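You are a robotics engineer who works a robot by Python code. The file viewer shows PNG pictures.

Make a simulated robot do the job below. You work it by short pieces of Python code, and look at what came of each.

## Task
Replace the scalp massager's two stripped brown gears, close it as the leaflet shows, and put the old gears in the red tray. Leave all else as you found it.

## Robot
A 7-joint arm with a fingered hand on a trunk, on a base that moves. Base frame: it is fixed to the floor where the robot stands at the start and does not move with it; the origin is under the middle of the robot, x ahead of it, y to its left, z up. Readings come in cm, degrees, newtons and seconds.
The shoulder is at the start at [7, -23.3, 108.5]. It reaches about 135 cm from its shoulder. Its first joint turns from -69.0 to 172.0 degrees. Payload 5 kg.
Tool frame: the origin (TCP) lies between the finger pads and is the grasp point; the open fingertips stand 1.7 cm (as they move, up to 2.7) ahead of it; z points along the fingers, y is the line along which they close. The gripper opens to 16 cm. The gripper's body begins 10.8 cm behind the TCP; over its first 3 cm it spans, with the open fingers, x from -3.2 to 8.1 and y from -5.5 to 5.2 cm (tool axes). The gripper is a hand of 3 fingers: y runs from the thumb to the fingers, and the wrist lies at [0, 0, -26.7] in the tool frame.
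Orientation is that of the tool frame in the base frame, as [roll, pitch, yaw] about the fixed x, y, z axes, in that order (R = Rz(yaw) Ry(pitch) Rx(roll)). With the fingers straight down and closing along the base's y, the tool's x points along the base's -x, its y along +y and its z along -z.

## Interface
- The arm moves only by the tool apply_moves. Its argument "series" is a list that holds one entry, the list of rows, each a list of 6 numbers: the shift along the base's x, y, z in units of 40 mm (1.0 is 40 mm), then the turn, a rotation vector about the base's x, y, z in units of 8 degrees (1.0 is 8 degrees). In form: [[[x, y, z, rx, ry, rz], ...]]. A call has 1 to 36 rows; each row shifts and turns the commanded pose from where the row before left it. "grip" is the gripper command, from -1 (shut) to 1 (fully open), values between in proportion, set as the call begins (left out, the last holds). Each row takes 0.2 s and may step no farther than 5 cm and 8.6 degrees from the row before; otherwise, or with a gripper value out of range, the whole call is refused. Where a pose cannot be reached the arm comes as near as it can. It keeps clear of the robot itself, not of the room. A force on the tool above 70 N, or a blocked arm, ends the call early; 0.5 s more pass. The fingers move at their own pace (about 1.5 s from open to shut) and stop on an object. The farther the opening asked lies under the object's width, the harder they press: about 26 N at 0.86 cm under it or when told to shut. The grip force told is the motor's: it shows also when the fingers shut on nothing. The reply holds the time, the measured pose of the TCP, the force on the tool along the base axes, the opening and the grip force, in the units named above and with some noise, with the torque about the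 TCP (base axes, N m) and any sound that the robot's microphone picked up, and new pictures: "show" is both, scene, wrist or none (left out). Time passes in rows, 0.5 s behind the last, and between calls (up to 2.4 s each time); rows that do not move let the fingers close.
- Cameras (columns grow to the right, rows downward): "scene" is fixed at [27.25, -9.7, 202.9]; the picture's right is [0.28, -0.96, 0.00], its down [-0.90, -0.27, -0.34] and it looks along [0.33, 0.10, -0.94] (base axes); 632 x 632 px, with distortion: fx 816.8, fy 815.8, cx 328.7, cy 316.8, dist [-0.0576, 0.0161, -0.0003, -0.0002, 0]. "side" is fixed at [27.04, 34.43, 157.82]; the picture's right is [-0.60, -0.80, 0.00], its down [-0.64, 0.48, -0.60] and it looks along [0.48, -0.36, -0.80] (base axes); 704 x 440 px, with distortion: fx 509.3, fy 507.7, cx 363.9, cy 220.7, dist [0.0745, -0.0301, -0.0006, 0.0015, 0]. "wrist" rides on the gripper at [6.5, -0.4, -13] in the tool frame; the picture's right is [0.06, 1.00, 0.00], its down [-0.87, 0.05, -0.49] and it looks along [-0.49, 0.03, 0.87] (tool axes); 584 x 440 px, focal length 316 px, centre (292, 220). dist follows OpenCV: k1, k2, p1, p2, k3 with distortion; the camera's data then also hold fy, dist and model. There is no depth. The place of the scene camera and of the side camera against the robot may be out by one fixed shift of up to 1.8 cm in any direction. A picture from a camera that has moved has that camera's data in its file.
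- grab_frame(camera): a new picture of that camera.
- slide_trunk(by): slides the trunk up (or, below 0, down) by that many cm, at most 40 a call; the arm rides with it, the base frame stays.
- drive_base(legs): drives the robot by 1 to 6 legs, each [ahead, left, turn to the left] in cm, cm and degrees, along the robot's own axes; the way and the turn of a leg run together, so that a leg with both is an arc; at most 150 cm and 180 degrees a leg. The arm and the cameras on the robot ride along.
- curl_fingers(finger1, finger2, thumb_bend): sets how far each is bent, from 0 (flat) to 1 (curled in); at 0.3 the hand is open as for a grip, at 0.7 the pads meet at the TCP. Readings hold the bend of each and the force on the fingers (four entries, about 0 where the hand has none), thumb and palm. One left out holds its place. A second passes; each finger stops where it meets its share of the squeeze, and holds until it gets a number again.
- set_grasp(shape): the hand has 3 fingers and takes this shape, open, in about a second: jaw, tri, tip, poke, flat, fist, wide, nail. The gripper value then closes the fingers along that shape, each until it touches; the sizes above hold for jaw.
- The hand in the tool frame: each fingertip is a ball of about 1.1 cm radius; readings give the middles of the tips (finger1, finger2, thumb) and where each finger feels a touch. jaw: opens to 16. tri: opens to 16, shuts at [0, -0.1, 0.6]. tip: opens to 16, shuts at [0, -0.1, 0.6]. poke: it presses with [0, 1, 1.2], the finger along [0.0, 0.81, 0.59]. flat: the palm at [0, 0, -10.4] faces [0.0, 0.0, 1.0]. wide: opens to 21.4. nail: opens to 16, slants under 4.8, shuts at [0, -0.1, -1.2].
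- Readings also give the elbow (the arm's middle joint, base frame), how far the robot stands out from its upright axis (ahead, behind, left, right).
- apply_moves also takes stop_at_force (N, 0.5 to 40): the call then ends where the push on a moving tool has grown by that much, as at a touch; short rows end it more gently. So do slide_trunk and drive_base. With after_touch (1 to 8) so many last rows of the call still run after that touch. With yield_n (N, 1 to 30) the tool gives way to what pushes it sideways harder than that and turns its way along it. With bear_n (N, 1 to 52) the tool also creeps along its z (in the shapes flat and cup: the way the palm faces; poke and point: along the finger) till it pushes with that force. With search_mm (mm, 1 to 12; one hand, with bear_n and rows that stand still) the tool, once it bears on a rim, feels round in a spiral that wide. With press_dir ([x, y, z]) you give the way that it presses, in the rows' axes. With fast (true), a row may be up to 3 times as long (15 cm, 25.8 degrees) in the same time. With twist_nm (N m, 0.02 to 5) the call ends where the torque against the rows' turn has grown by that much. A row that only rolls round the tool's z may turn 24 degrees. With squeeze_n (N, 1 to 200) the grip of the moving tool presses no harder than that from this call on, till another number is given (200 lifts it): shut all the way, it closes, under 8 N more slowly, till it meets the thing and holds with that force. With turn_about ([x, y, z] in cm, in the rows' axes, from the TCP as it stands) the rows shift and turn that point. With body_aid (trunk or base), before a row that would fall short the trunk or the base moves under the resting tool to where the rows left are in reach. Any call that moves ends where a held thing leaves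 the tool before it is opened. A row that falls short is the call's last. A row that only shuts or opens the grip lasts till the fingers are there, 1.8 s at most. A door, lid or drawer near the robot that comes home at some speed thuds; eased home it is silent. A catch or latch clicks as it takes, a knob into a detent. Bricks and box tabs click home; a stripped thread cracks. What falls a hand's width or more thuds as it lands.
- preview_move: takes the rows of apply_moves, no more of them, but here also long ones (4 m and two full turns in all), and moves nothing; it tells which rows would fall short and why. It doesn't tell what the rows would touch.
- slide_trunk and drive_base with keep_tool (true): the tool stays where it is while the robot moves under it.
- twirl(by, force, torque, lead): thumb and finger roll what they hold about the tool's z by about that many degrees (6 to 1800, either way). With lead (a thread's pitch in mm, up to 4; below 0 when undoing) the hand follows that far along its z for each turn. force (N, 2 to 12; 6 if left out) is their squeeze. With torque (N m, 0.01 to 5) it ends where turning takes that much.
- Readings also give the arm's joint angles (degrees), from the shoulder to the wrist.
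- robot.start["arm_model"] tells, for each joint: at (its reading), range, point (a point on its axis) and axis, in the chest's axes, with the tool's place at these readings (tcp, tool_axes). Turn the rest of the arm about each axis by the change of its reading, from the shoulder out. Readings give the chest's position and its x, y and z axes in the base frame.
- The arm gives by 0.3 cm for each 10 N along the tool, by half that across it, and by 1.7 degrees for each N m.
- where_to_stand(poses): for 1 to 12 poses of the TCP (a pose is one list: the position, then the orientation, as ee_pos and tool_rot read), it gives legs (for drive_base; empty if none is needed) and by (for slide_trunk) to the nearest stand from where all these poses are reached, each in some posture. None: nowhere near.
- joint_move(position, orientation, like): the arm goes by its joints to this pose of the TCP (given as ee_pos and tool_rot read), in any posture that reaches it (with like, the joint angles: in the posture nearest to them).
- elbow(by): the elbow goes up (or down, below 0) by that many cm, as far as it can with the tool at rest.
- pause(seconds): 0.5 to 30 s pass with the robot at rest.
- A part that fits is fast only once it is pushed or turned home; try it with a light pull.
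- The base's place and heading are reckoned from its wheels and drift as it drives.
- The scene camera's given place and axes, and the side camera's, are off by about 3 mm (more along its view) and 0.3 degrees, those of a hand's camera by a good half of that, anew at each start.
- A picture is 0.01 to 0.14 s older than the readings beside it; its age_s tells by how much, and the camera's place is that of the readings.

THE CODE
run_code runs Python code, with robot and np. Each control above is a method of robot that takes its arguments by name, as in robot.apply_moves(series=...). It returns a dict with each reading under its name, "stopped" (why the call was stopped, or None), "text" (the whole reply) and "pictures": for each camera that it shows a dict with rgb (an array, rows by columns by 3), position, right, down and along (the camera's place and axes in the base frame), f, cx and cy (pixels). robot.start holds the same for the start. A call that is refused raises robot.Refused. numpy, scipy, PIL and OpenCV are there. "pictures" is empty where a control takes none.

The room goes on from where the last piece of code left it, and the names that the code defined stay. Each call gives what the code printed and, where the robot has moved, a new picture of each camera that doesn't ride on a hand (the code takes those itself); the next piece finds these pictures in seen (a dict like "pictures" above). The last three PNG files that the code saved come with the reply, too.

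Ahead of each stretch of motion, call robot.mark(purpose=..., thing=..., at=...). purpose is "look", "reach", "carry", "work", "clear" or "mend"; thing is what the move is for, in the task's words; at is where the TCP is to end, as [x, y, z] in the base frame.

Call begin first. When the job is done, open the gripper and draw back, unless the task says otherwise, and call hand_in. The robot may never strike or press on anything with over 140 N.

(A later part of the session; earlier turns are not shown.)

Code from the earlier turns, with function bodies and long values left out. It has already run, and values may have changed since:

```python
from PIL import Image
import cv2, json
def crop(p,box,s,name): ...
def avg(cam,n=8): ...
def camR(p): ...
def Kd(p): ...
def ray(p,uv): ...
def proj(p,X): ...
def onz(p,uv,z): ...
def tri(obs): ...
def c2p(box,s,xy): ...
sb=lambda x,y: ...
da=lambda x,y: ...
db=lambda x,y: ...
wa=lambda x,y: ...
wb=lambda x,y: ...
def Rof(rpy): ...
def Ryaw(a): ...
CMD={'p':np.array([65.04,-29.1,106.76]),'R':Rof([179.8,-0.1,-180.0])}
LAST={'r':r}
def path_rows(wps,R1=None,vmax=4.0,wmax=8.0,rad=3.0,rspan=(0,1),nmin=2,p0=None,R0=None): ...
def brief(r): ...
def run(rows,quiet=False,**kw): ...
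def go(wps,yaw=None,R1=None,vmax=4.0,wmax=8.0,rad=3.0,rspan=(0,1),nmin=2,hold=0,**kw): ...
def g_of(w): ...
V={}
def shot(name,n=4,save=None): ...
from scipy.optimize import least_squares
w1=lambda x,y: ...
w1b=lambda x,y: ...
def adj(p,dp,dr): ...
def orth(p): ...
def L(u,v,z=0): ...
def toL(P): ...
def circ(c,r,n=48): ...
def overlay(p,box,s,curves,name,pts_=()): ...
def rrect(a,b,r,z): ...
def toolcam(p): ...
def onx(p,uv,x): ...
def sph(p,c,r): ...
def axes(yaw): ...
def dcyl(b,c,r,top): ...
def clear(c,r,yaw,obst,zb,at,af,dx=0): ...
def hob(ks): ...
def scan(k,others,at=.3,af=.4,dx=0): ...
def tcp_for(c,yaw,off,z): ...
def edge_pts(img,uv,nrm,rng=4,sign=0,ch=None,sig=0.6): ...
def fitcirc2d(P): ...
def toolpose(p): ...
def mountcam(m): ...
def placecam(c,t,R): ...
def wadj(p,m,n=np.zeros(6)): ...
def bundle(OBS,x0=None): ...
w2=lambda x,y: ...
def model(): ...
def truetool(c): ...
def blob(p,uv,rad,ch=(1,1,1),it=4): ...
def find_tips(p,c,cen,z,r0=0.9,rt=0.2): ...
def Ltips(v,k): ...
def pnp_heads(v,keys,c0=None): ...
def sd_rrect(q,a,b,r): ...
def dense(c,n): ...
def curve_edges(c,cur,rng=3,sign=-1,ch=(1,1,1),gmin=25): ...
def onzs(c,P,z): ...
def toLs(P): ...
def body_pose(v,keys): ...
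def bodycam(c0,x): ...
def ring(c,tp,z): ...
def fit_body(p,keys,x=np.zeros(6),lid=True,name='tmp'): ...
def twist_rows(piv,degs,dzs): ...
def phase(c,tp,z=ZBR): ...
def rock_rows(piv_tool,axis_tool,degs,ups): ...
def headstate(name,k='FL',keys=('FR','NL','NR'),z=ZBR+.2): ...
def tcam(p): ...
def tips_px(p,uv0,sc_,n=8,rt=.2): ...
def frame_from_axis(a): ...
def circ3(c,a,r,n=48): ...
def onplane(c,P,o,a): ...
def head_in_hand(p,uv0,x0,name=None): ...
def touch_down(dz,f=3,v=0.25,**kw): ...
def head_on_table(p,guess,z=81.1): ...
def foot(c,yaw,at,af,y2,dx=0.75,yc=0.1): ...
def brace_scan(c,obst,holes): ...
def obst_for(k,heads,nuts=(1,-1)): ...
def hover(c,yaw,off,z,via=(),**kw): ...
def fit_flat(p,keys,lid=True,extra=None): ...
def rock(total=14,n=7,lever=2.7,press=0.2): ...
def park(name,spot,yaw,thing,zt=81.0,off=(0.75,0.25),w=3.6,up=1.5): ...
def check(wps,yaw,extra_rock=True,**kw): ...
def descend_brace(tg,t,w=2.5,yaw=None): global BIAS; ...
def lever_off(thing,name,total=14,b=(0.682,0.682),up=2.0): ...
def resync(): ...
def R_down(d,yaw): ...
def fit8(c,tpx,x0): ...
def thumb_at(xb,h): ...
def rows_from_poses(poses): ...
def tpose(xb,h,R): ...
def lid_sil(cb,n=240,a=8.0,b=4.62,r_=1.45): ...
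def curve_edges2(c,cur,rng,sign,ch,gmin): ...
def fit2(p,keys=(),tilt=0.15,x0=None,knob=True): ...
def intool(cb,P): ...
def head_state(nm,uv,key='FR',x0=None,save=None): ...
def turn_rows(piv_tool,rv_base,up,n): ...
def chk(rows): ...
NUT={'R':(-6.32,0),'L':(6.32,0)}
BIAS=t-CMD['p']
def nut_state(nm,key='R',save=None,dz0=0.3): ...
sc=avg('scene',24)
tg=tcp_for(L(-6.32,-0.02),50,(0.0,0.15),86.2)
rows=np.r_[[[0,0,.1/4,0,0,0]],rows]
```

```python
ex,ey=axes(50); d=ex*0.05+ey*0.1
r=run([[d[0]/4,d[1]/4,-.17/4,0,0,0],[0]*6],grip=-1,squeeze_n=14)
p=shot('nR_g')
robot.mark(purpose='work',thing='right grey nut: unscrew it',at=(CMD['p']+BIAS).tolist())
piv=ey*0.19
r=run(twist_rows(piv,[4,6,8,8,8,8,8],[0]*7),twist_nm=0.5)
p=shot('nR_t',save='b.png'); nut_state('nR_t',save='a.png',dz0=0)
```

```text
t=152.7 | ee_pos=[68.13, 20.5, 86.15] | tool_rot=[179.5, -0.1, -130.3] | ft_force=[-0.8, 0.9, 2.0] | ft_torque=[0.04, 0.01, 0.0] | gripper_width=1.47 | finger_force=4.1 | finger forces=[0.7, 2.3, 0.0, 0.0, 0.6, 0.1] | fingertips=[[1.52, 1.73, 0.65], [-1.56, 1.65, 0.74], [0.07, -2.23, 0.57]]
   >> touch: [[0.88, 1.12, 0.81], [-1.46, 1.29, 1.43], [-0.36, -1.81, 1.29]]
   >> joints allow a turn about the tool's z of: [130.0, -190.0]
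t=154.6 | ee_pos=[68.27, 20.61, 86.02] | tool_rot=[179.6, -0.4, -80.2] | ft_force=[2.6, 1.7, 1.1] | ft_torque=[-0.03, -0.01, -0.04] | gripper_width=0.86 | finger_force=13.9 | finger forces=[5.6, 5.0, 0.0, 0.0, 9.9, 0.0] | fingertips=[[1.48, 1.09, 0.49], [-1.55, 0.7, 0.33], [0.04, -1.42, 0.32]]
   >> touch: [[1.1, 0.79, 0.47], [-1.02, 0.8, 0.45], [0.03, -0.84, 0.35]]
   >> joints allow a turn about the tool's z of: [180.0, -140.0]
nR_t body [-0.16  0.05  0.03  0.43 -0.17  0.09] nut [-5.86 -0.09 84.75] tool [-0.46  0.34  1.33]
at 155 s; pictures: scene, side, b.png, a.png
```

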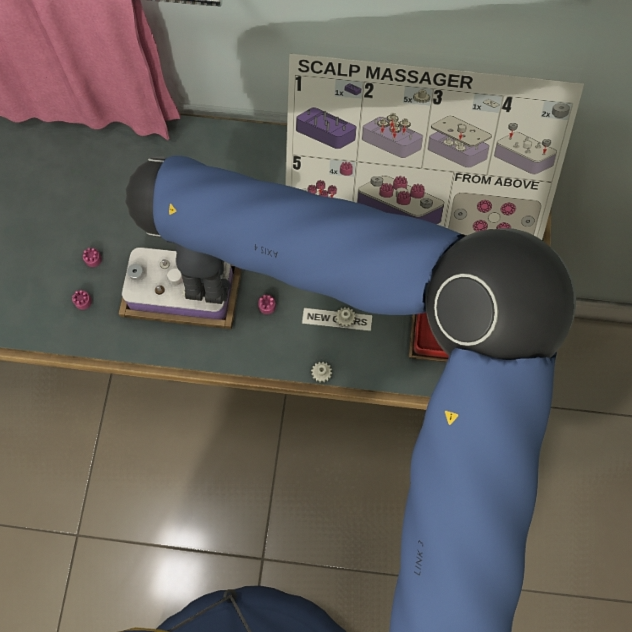

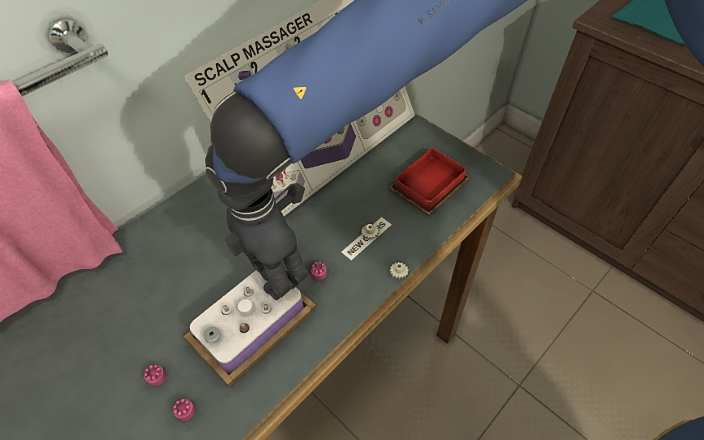

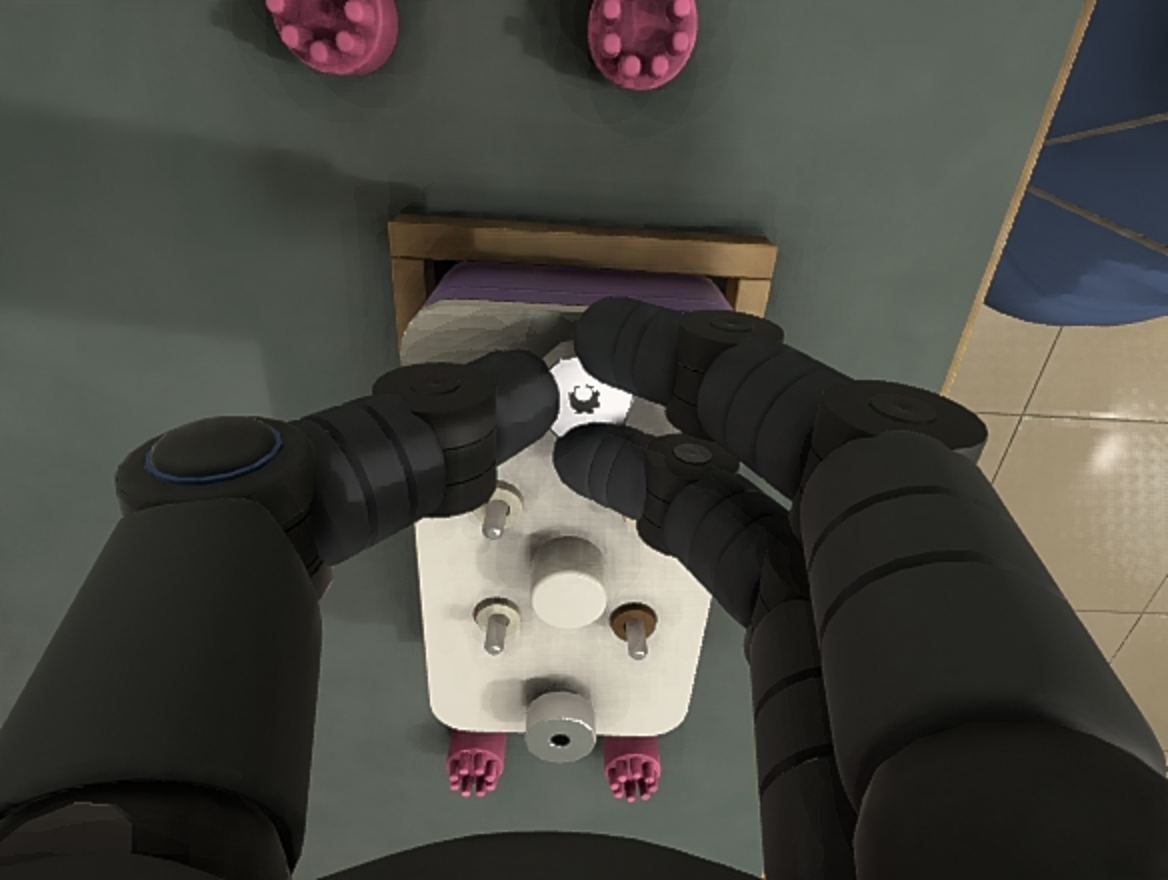

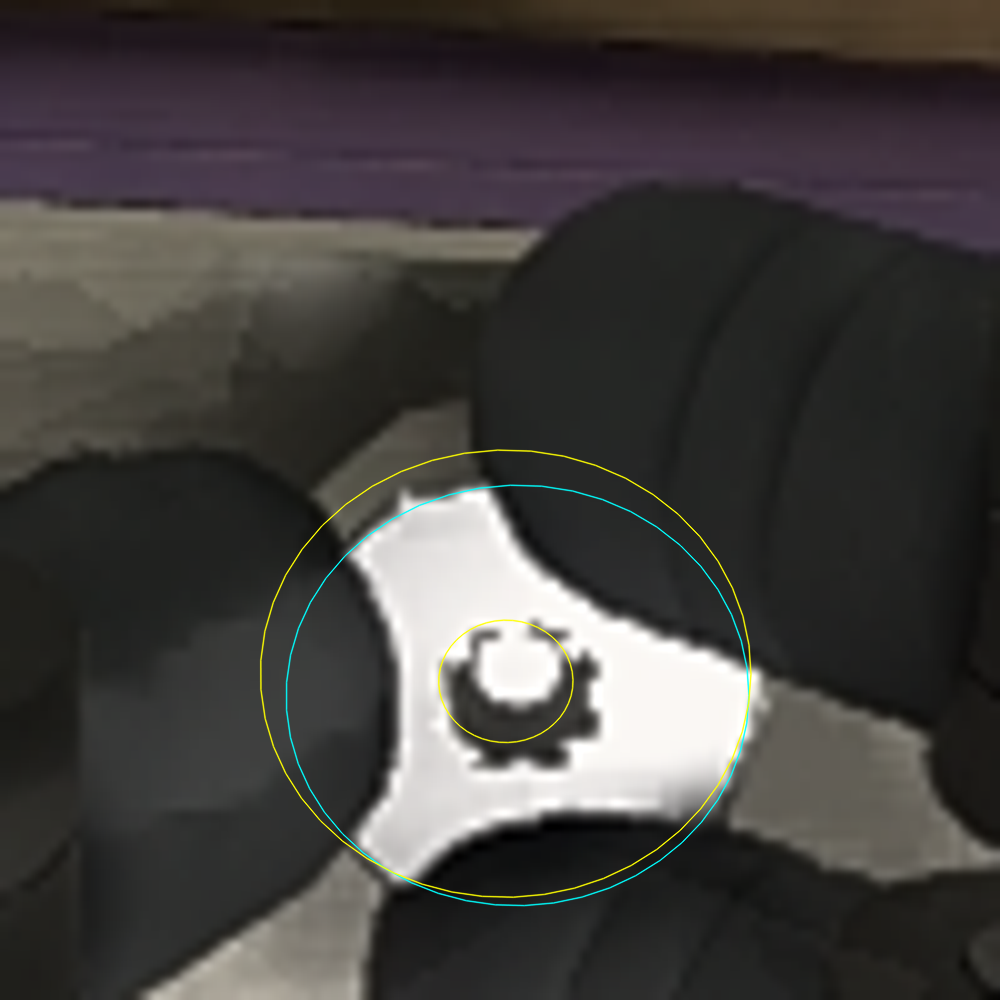

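```python
def rectify(nm,cen,z,half=1.7,n=680,fit=None):
    p=V[nm]; x,cb,t=fit2(p,[],knob=False,tilt=1.0) if fit is None else fit
    g=np.linspace(-half,half,n); U,Vv=np.meshgrid(g,g)
    P=np.array([L(cen[0],cen[1],z)])+(-U.ravel()[:,None])*(L(1,0,0)-L(0,0,0))+(-Vv.ravel()[:,None])*(L(0,1,0)-L(0,0,0))
    uv=proj(cb,P).reshape(n,n,2).astype(np.float32)
    return cv2.remap(p['rgb'],uv[...,0],uv[...,1],cv2.INTER_CUBIC)
ims=[rectify(nm,(-6.32,0),85.55) for nm in ['nR_h','nR_c','nR_g','nR_t']]
out=np.vstack([np.hstack(ims[:2]),np.hstack(ims[2:])])
Image.fromarray(out).save('a.png')
```

```text
at 155 s; pictures: a.png
```

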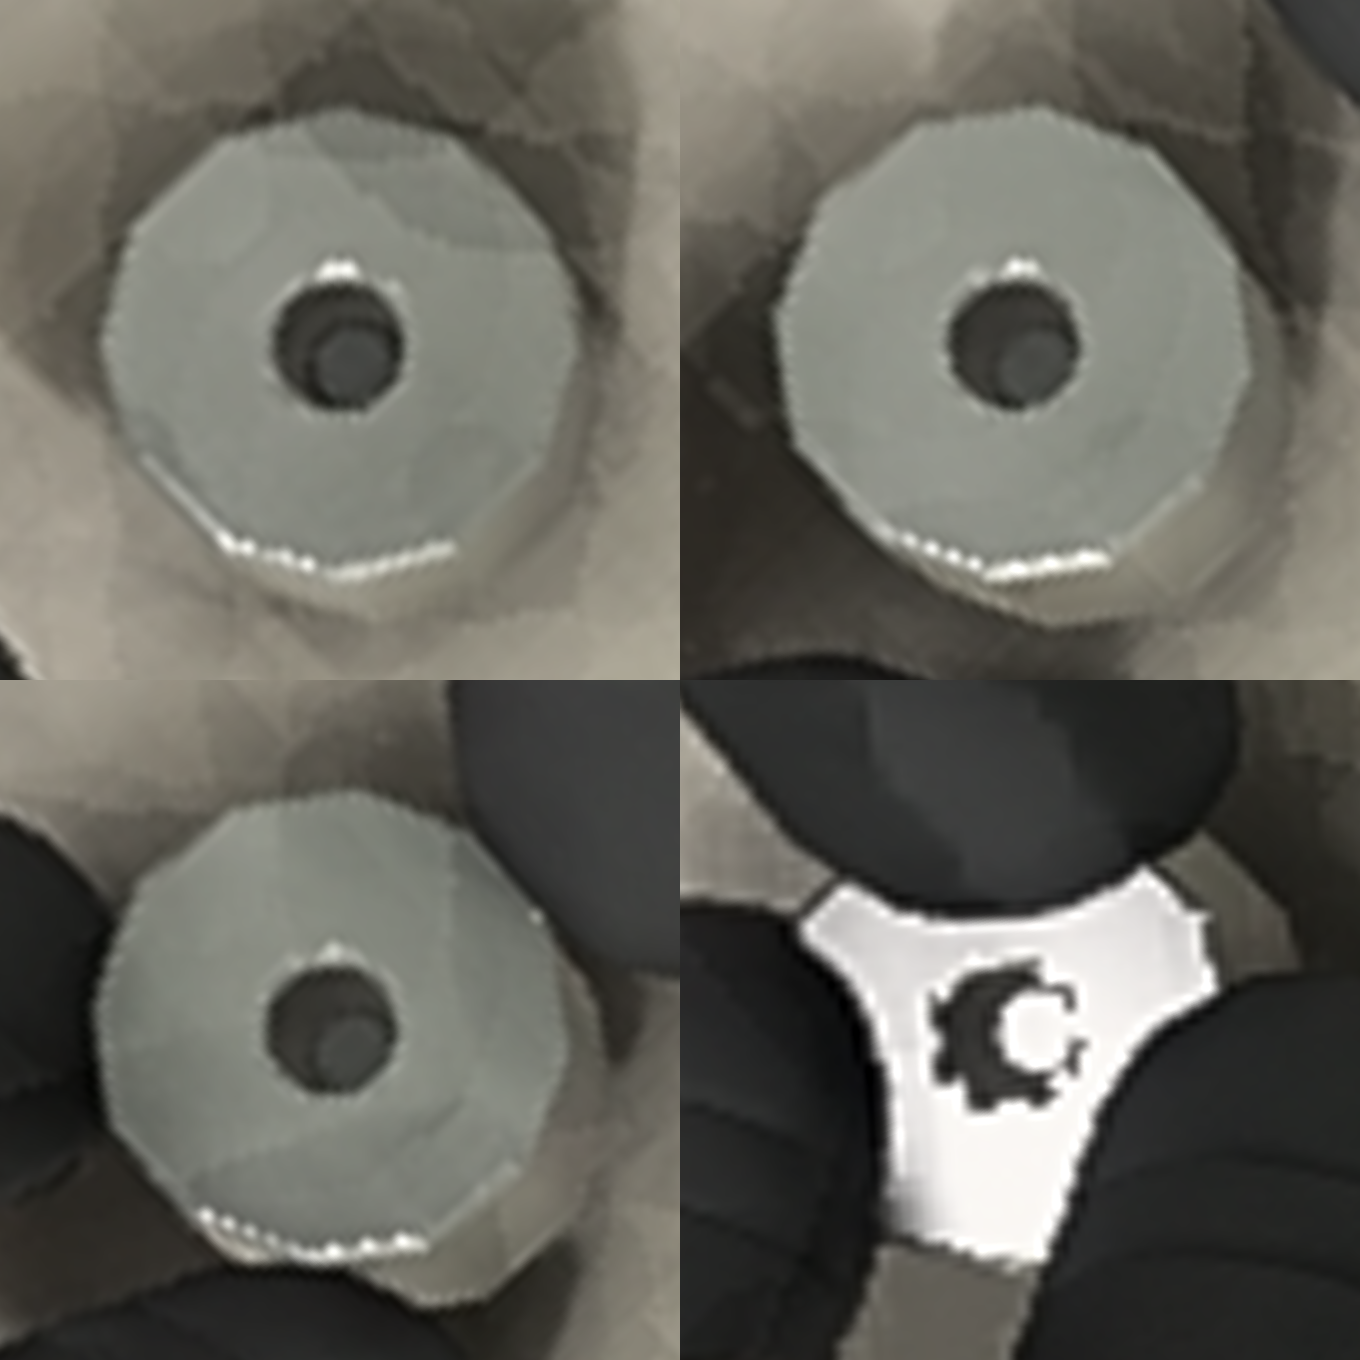

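```python
ex,ey=axes(100); piv=ey*0.2
rows=twist_rows(piv,[8,12,16,18,18,18,18,16,10,6],[.008]*10); rows[:2,0]+=.04/4; rows[:2,1]+=.025/4
print(np.abs(rows[:,:3]).max()*4)
rows=twist_rows(piv,[6]+[8]*16+[6],[.005]*18); rows[:2,0]+=.04/4; rows[:2,1]+=.025/4
chk(rows)
r=run(rows,twist_nm=0.5)
p=shot('nR_t2',save='b.png')
ims=[rectify(nm,(-6.32,0),85.55) for nm in ['nR_g','nR_t2']]
Image.fromarray(np.hstack(ims)).save('a.png')
```

```text
0.06319660112501052
t=158.6 | ee_pos=[67.88, 20.69, 86.27] | tool_rot=[179.9, -0.3, 59.7] | ft_force=[-4.0, -2.6, 0.4] | ft_torque=[-0.03, 0.07, -0.04] | gripper_width=0.42 | finger_force=14.0 | finger forces=[7.6, 10.8, 0.0, 0.1, 13.2, 0.0] | fingertips=[[1.48, 1.09, 0.49], [-1.5, 0.7, 0.47], [0.01, -1.33, 0.45]]
   >> touch: [[1.09, 0.85, 0.58], [-1.04, 0.82, 0.77], [0.02, -0.78, 0.44]]
   >> joints allow a turn about the tool's z of: [320.0, -40.0]
at 159 s; pictures: scene, side, b.png, a.png
```

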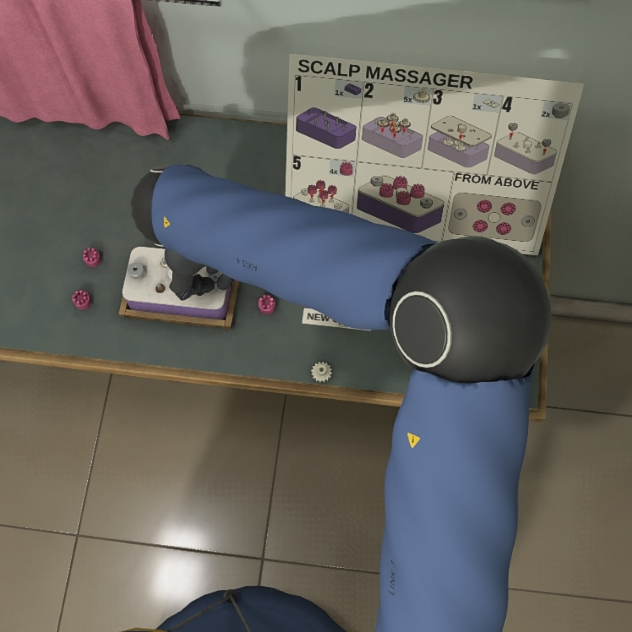

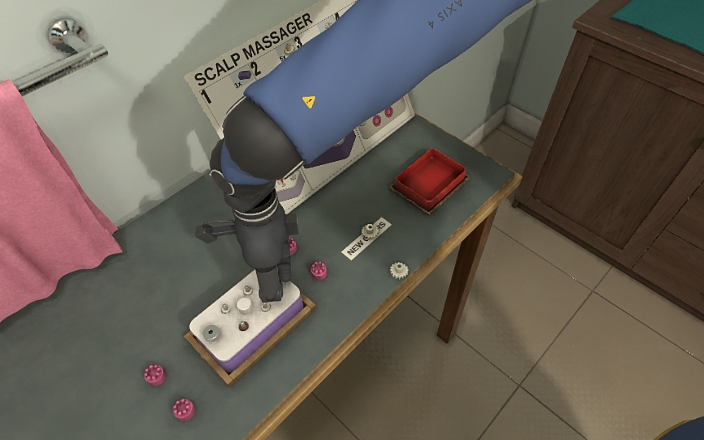

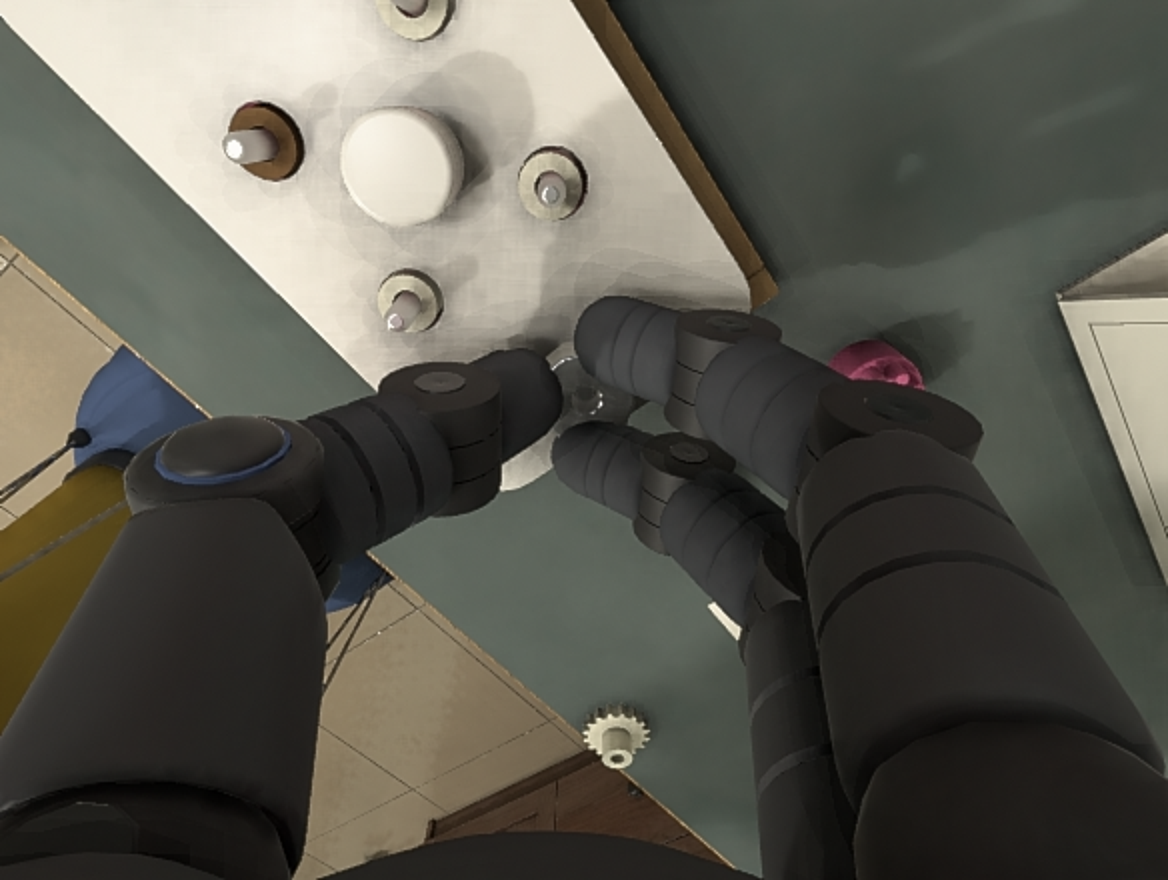

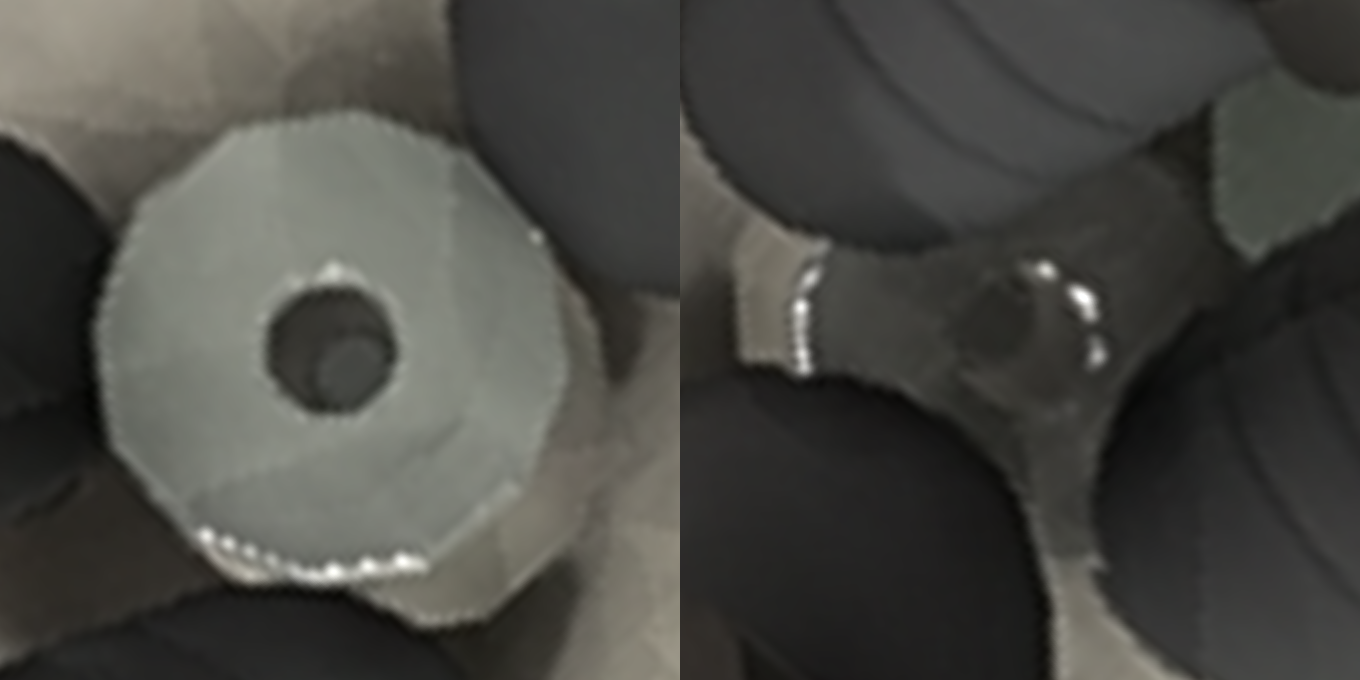

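```python
r=run([[-.05/4,-.04/4,.1/4,0,0,0],[0]*6],grip=g_of(2.8))
p=shot('nR_o',n=8,save='b.png'); nut_state('nR_o',dz0=0.1)
ims=[rectify(nm,(-6.32,0),85.55) for nm in ['nR_c','nR_o']]
Image.fromarray(np.hstack(ims)).save('a.png')
```

```text
t=159.5 | ee_pos=[67.82, 20.68, 86.34] | tool_rot=[179.8, -0.2, 59.5] | ft_force=[-0.4, -2.1, -0.2] | ft_torque=[0.0, -0.03, 0.01] | gripper_width=1.86 | finger_force=0.1 | finger forces=[0.0, 1.0, 0.1, 0.0, 0.1, 0.0] | fingertips=[[1.52, 1.8, 0.56], [-1.52, 1.5, 0.53], [-0.06, -2.1, 0.34]]
   >> touch: [-, [-0.91, 1.03, 0.51], -]
   >> joints allow a turn about the tool's z of: [320.0, -40.0]
nR_o body [-0.22 -0.05  0.04  0.17 -0.36  0.46] nut [-6.330e+00 -4.000e-02  8.555e+01] tool [-0.16  0.24  0.74]
at 160 s; pictures: scene, side, b.png, a.png
```

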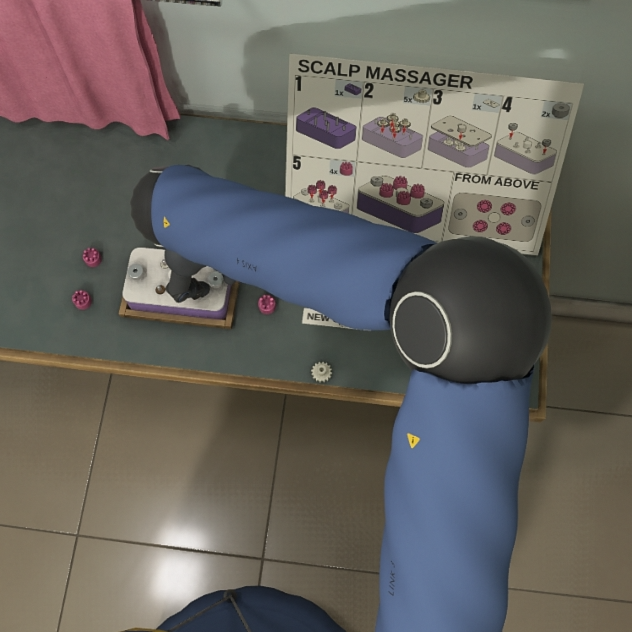

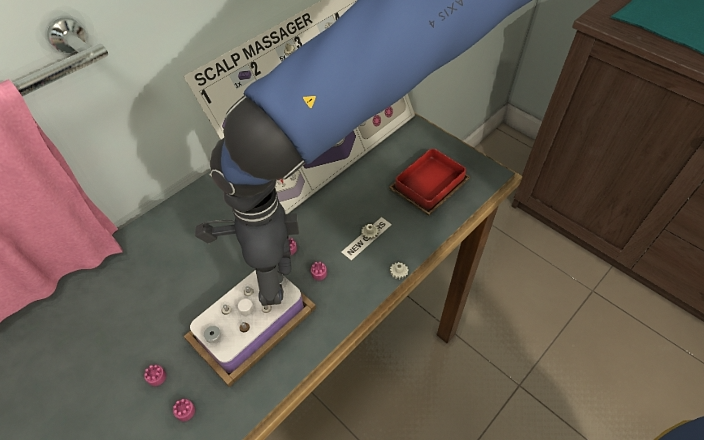

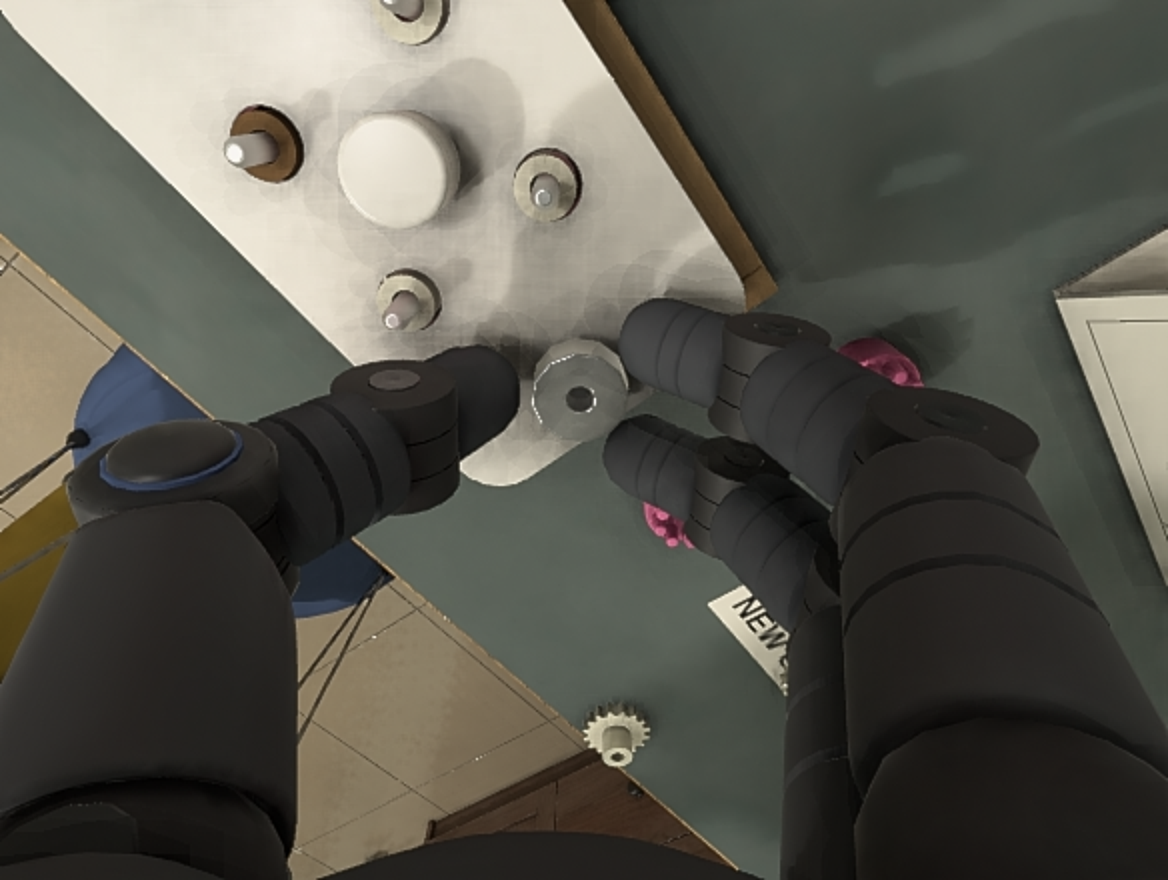

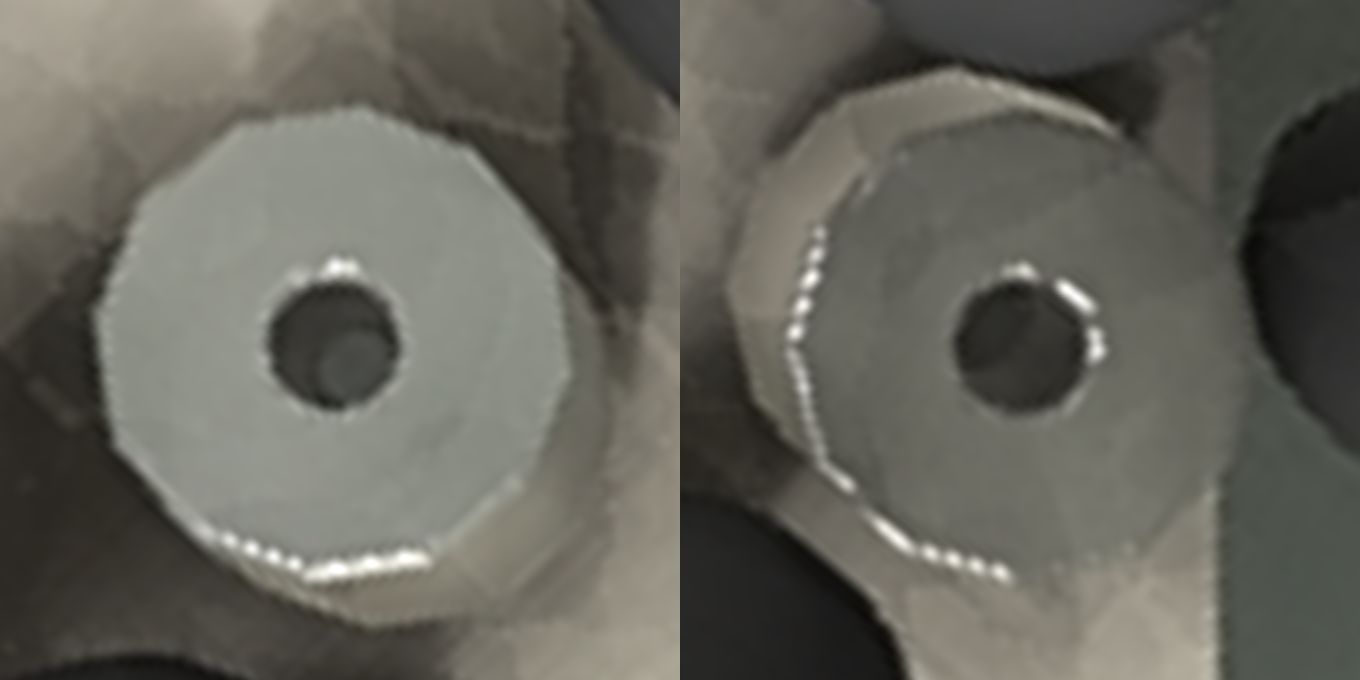

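```python
p=shot('nR_o',n=24)
ims=[]
for nm in ['nR_h','nR_c','nR_g','nR_t','nR_t2','nR_o']:
    im=rectify(nm,(-6.32,0),85.55,half=0.55,n=440).astype(float).mean(2)
    c=im[160:280,160:280]; lo,hi=np.percentile(c,1),np.percentile(c,99)
    im=np.clip((im-lo+4)/(hi-lo+12),0,1)*255
    cb=fit2(V[nm],[],knob=False,tilt=1.0)[1]; d=toL(cb['position']); print(nm,np.round((d[:2]-[-6.32,0])/(cb['position'][2]-85.4),3))
    ims.append(im.astype(np.uint8))
Image.fromarray(np.vstack([np.hstack(ims[:3]),np.hstack(ims[3:])])).save('a.png')
```

```text
nR_h [-0.221 -0.281]
nR_c [-0.323 -0.326]
nR_g [-0.315 -0.349]
nR_t [-0.454  0.033]
nR_t2 [0.373 0.261]
nR_o [0.374 0.293]
at 160 s; pictures: a.png
```

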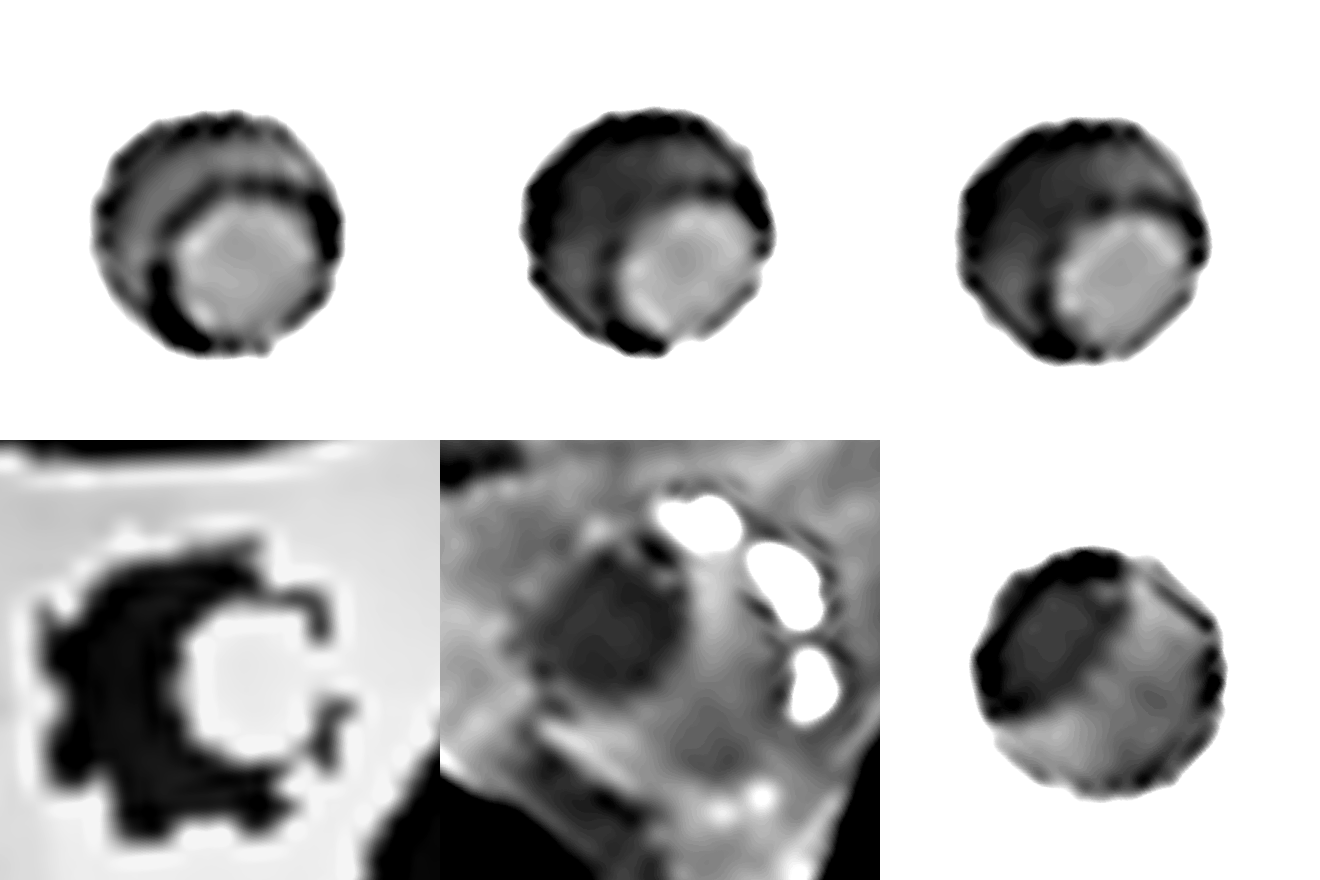

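```python
ex,ey=axes(240); d=ex*-0.15+ey*0.05
r=run([[d[0]/4,d[1]/4,-.14/4,0,0,0]],squeeze_n=10)
robot.mark(purpose='work',thing='right grey nut: unscrew it',at=(CMD['p']+BIAS+[0,0,.2]).tolist())
r=robot.twirl(by=-360,force=6,lead=-2); LAST['r']=r; brief(r); print(r['joint angles'])
p=shot('nR_w1',n=8,save='b.png'); nut_state('nR_w1',dz0=0.3)
ims=[rectify(nm,(-6.32,0),85.55) for nm in ['nR_o','nR_w1']]
Image.fromarray(np.hstack(ims)).save('a.png')
```

```text
t=160.2 | ee_pos=[67.84, 20.5, 86.18] | tool_rot=[179.9, -0.2, 59.4] | ft_force=[0.2, -0.5, 0.0] | ft_torque=[-0.02, 0.03, -0.03] | gripper_width=2.86 | finger_force=0.0 | finger forces=[0.1, 0.1, 0.0, 0.0, 0.0, 0.0] | fingertips=[[1.47, 2.47, 0.6], [-1.52, 2.49, 0.61], [-0.03, -2.55, 0.44]]
   >> joints allow a turn about the tool's z of: [320.0, -40.0]
t=192.8 | ee_pos=[68.02, 20.59, 86.44] | tool_rot=[179.9, -0.5, 59.4] | ft_force=[0.2, 0.1, -0.8] | ft_torque=[-0.02, -0.04, -0.03] | gripper_width=2.05 | finger_force=0.0 | finger forces=[0.1, 0.0, 0.0, 0.0, 0.1, 0.1] | fingertips=[[1.59, 2.11, 0.64], [-1.52, 2.12, 0.69], [0.0, -2.34, 0.48]]
   >> mean force: [-0.19, -0.2, -0.19]
   >> fingers rolled: -360.0
   >> strokes: 3
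[123.9, -1.3, -115.9, 97.5, -58.8, 29.6, -139.9]
nR_w1 body [-0.22  0.01  0.05  0.09  0.13  0.18] nut [-6.39 -0.12 85.52] tool [-0.23 -0.04  0.81]
at 193 s; pictures: scene, side, b.png, a.png
```

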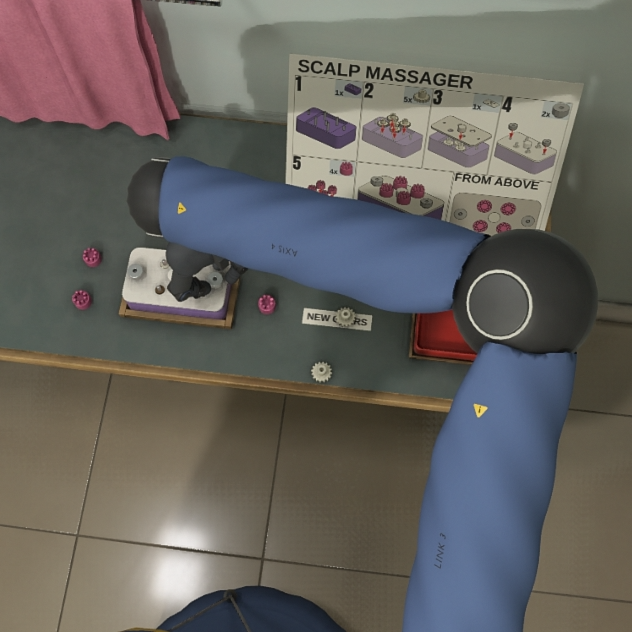

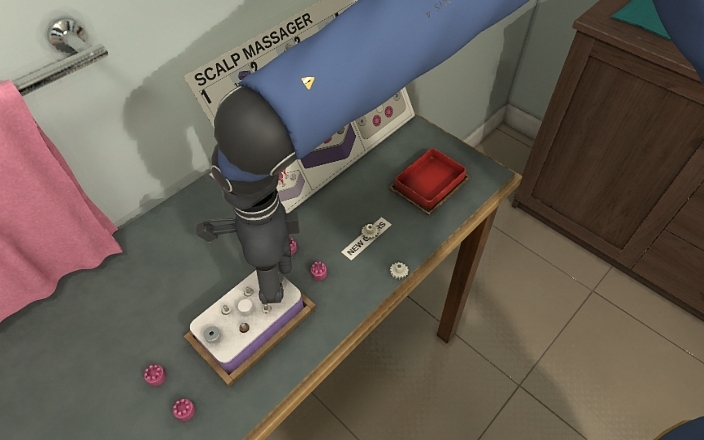

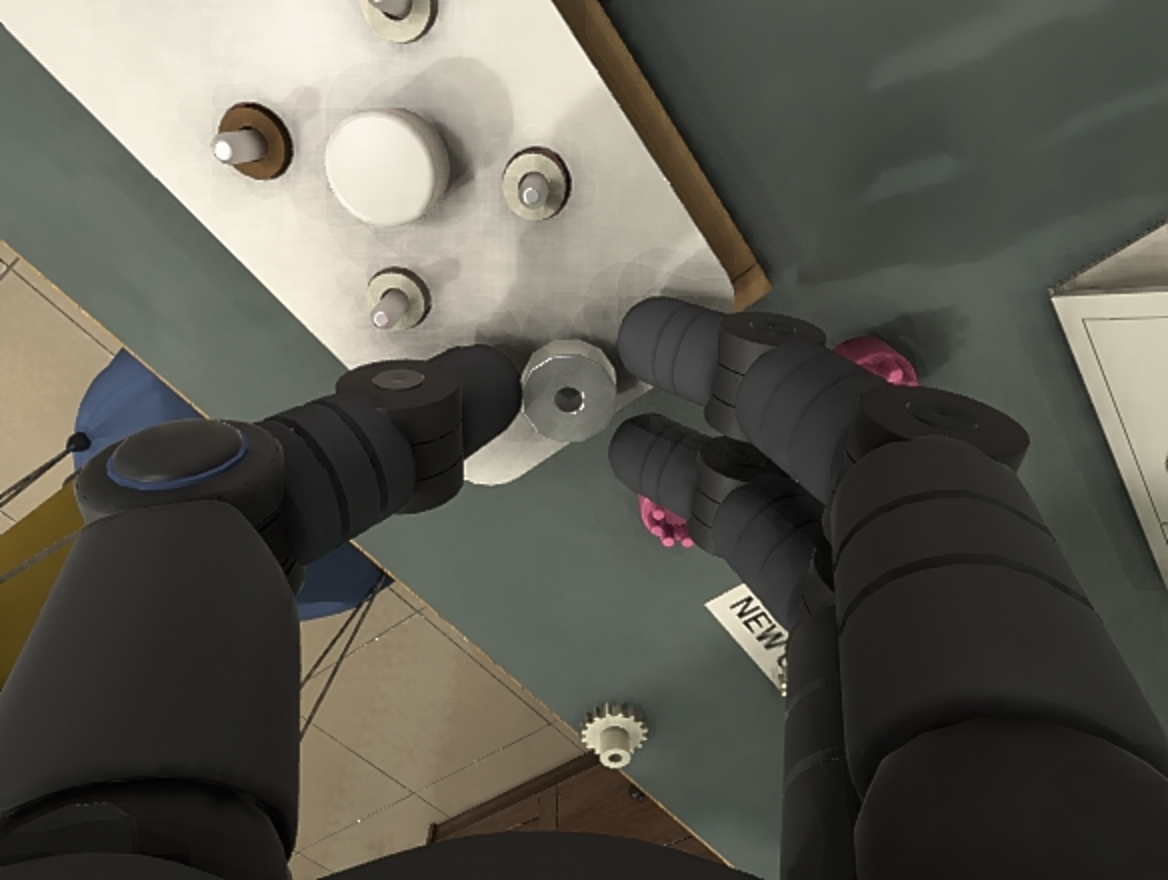

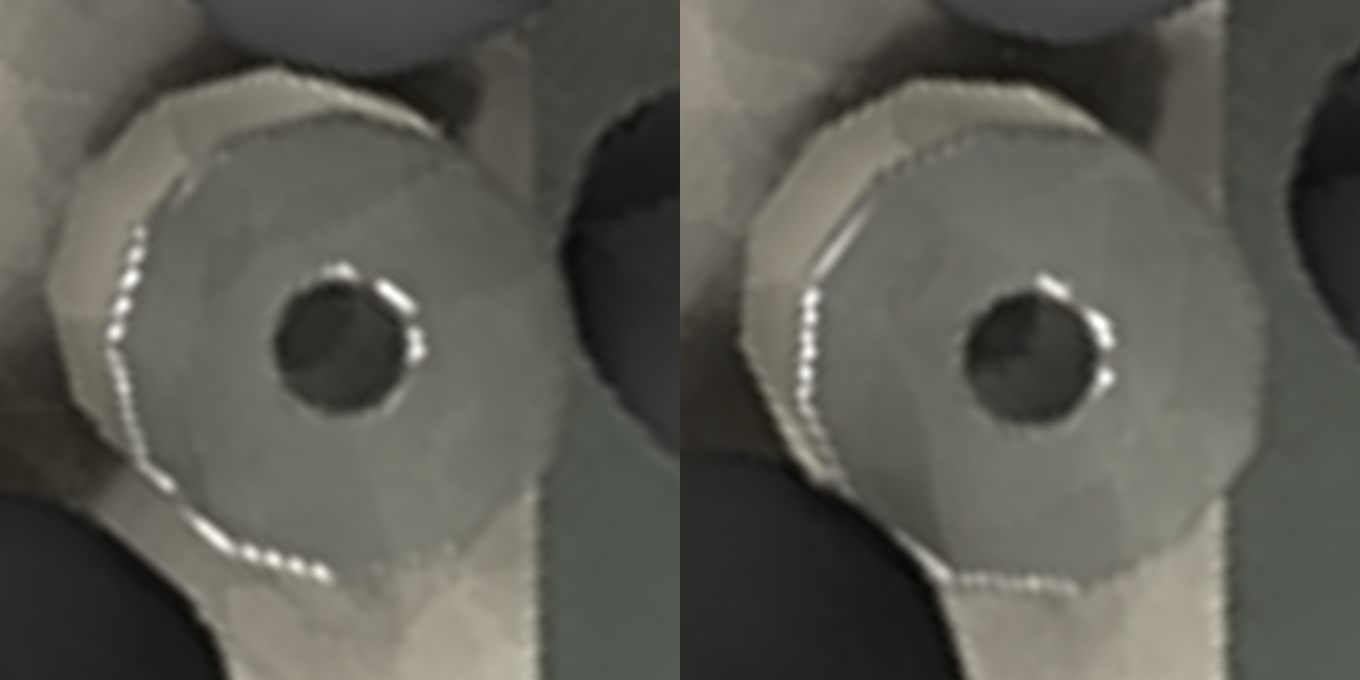

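```python
def nut_h(nm,key='R',z0=85.6,knob=False):
    p=V[nm]; x,cb,t=fit2(p,[],knob=knob,tilt=0.15); q=np.array(NUT[key],float); z=z0
    for it in range(3):
        E=curve_edges(cb,circ(L(*q,z),.32)[:-1],rng=4 if it==0 else 2,sign=1,gmin=6)
        q=least_squares(lambda q:np.linalg.norm(toLs(onzs(cb,E,z))[:,:2]-q[:2],axis=1)-q[2],[*q,.32],loss='cauchy',f_scale=.02).x; rr=q[2]; q=q[:2]
    d=(toL(cb['position'])[:2]-q)/(cb['position'][2]-z); e=np.array(NUT[key])-q
    dz=e@d/(d@d); lat=(e[0]*d[1]-e[1]*d[0])/np.linalg.norm(d)
    print(nm,'body',np.round(x[:3],2),'top z %.2f lat %.2f r %.3f'%(z+dz,lat,rr),'tool',np.round(intool(cb,L(*NUT[key],z+dz)),2))
    return z+dz,cb,t
for nm,z0 in [('nR_h',85.52),('nR_c',85.52),('nR_g',85.52),('nR_o',85.6),('nR_w1',85.75)]: nut_h(nm,z0=z0)
for nm,z0 in [('nR_o',85.6),('nR_w1',85.75)]: nut_h(nm,z0=z0,knob=True)
print(LAST['r']['text'])
```

```text
nR_h body [ 0.06 -0.06  0.07] top z 85.52 lat 0.04 r 0.329 tool [ 0.71 -0.45  3.02]
nR_c body [-0.02  0.02  0.03] top z 85.54 lat 0.07 r 0.329 tool [0.02 0.23 0.78]
nR_g body [0.01 0.08 0.  ] top z 85.53 lat 0.06 r 0.328 tool [-0.07  0.05  0.62]
nR_o body [-0.21 -0.04  0.01] top z 85.65 lat -0.04 r 0.334 tool [-0.11  0.27  0.67]
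nR_w1 body [-0.23  0.02  0.05] top z 85.77 lat -0.03 r 0.330 tool [-0.09 -0.01  0.55]
nR_o body [-0.22 -0.04  0.01] top z 85.65 lat -0.03 r 0.334 tool [-0.11  0.26  0.67]
nR_w1 body [-0.25  0.    0.05] top z 85.76 lat -0.03 r 0.330 tool [-0.1  -0.01  0.58]
t: 192.8
ee_pos: [68.02, 20.59, 86.44]
tool_rot: [179.9, -0.5, 59.4]
ft_force: [0.2, 0.1, -0.8]
mean force: [-0.19, -0.2, -0.19]
ft_torque: [-0.02, -0.04, -0.03]
gripper_width: 2.05
finger_force: 0.0
shape: tip
bend: [0.65, 0.65, 0.65]
finger forces: [0.1, 0.0, 0.0, 0.0, 0.1, 0.1]
fingertips: [[1.59, 2.11, 0.64], [-1.52, 2.12, 0.69], [0.0, -2.34, 0.48]]
joint angles: [123.9, -1.3, -115.9, 97.5, -58.8, 29.6, -139.9]
elbow: [54.49, -18.58, 138.24]
trunk travel left (down, up): [-47.5, 46.5]
robot x, y, heading: [-0.06, -0.04, -0.1]
stands out: [75.5, 28.0, 28.9, 31.2]
chest position: [0.47, -0.09, 108.54]
chest axes: [[1.0, 0.0, -0.0046], [0.0, 1.0, 0.001], [0.0046, -0.001, 1.0]]
fingers rolled: -360.0
strokes: 3
at 193 s; pictures: none, as the robot has not moved
```

```python
def roll_rows(deg,dz=0,vmax=23.5):
    n=int(np.ceil(abs(deg)/vmax))+1
    w=np.ones(n); w[0]=w[-1]=.5; w=w/w.sum()
    while abs(deg)*w.max()>vmax: n+=1; w=np.ones(n); w[0]=w[-1]=.5; w=w/w.sum()
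    rows=np.zeros((n,6)); rows[:,5]=deg*w/8; rows[:,2]=dz*w/4; return rows
z,cb,t=nut_h('nR_w1',z0=85.77)
BIAS=np.array([0,.42,.1]); CMD['p']=t-BIAS; CMD['R']=Ryaw(240)
d=np.r_[L(-6.32,0)[:2]-t[:2],-.12]
rows=np.r_[[np.r_[d/4,0,0,0]],roll_rows(-295)]
print(robot.preview_move(series=[rows.tolist()])['text'][:300])
r=run(rows,grip=g_of(2.8)); print(r['joint angles'],r['elbow'])
p=shot('nR_s1',n=6,save='b.png'); nut_h('nR_s1',z0=85.77)
```

```text
nR_w1 body [-0.23  0.02  0.05] top z 85.77 lat -0.03 r 0.329 tool [-0.09 -0.01  0.55]
every row is in reach
fingertips at the last pose, as now bent (base frame): [[68.8, 22.9, 85.6], [70.5, 20.4, 85.5], [66.0, 19.1, 85.7]]
t=196.5 | ee_pos=[67.86, 20.44, 86.35] | tool_rot=[179.7, -0.5, 124.3] | ft_force=[0.4, 0.2, 0.1] | ft_torque=[-0.04, 0.0, -0.01] | gripper_width=2.7 | finger_force=0.1 | finger forces=[0.0, 0.0, 0.0, 0.0, 0.0, 0.0] | fingertips=[[1.48, 2.5, 0.75], [-1.51, 2.33, 0.71], [-0.06, -2.54, 0.56]]
   >> joints allow a turn about the tool's z of: [20.0, -290.0]
[113.9, 1.8, -103.2, 95.2, -75.0, 22.5, 149.4] [58.68, -21.73, 130.48]
nR_s1 body [-0.17 -0.09  0.07] top z 85.63 lat -0.05 r 0.325 tool [-0.14  0.11  0.58]
at 197 s; pictures: scene, side, b.png
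```

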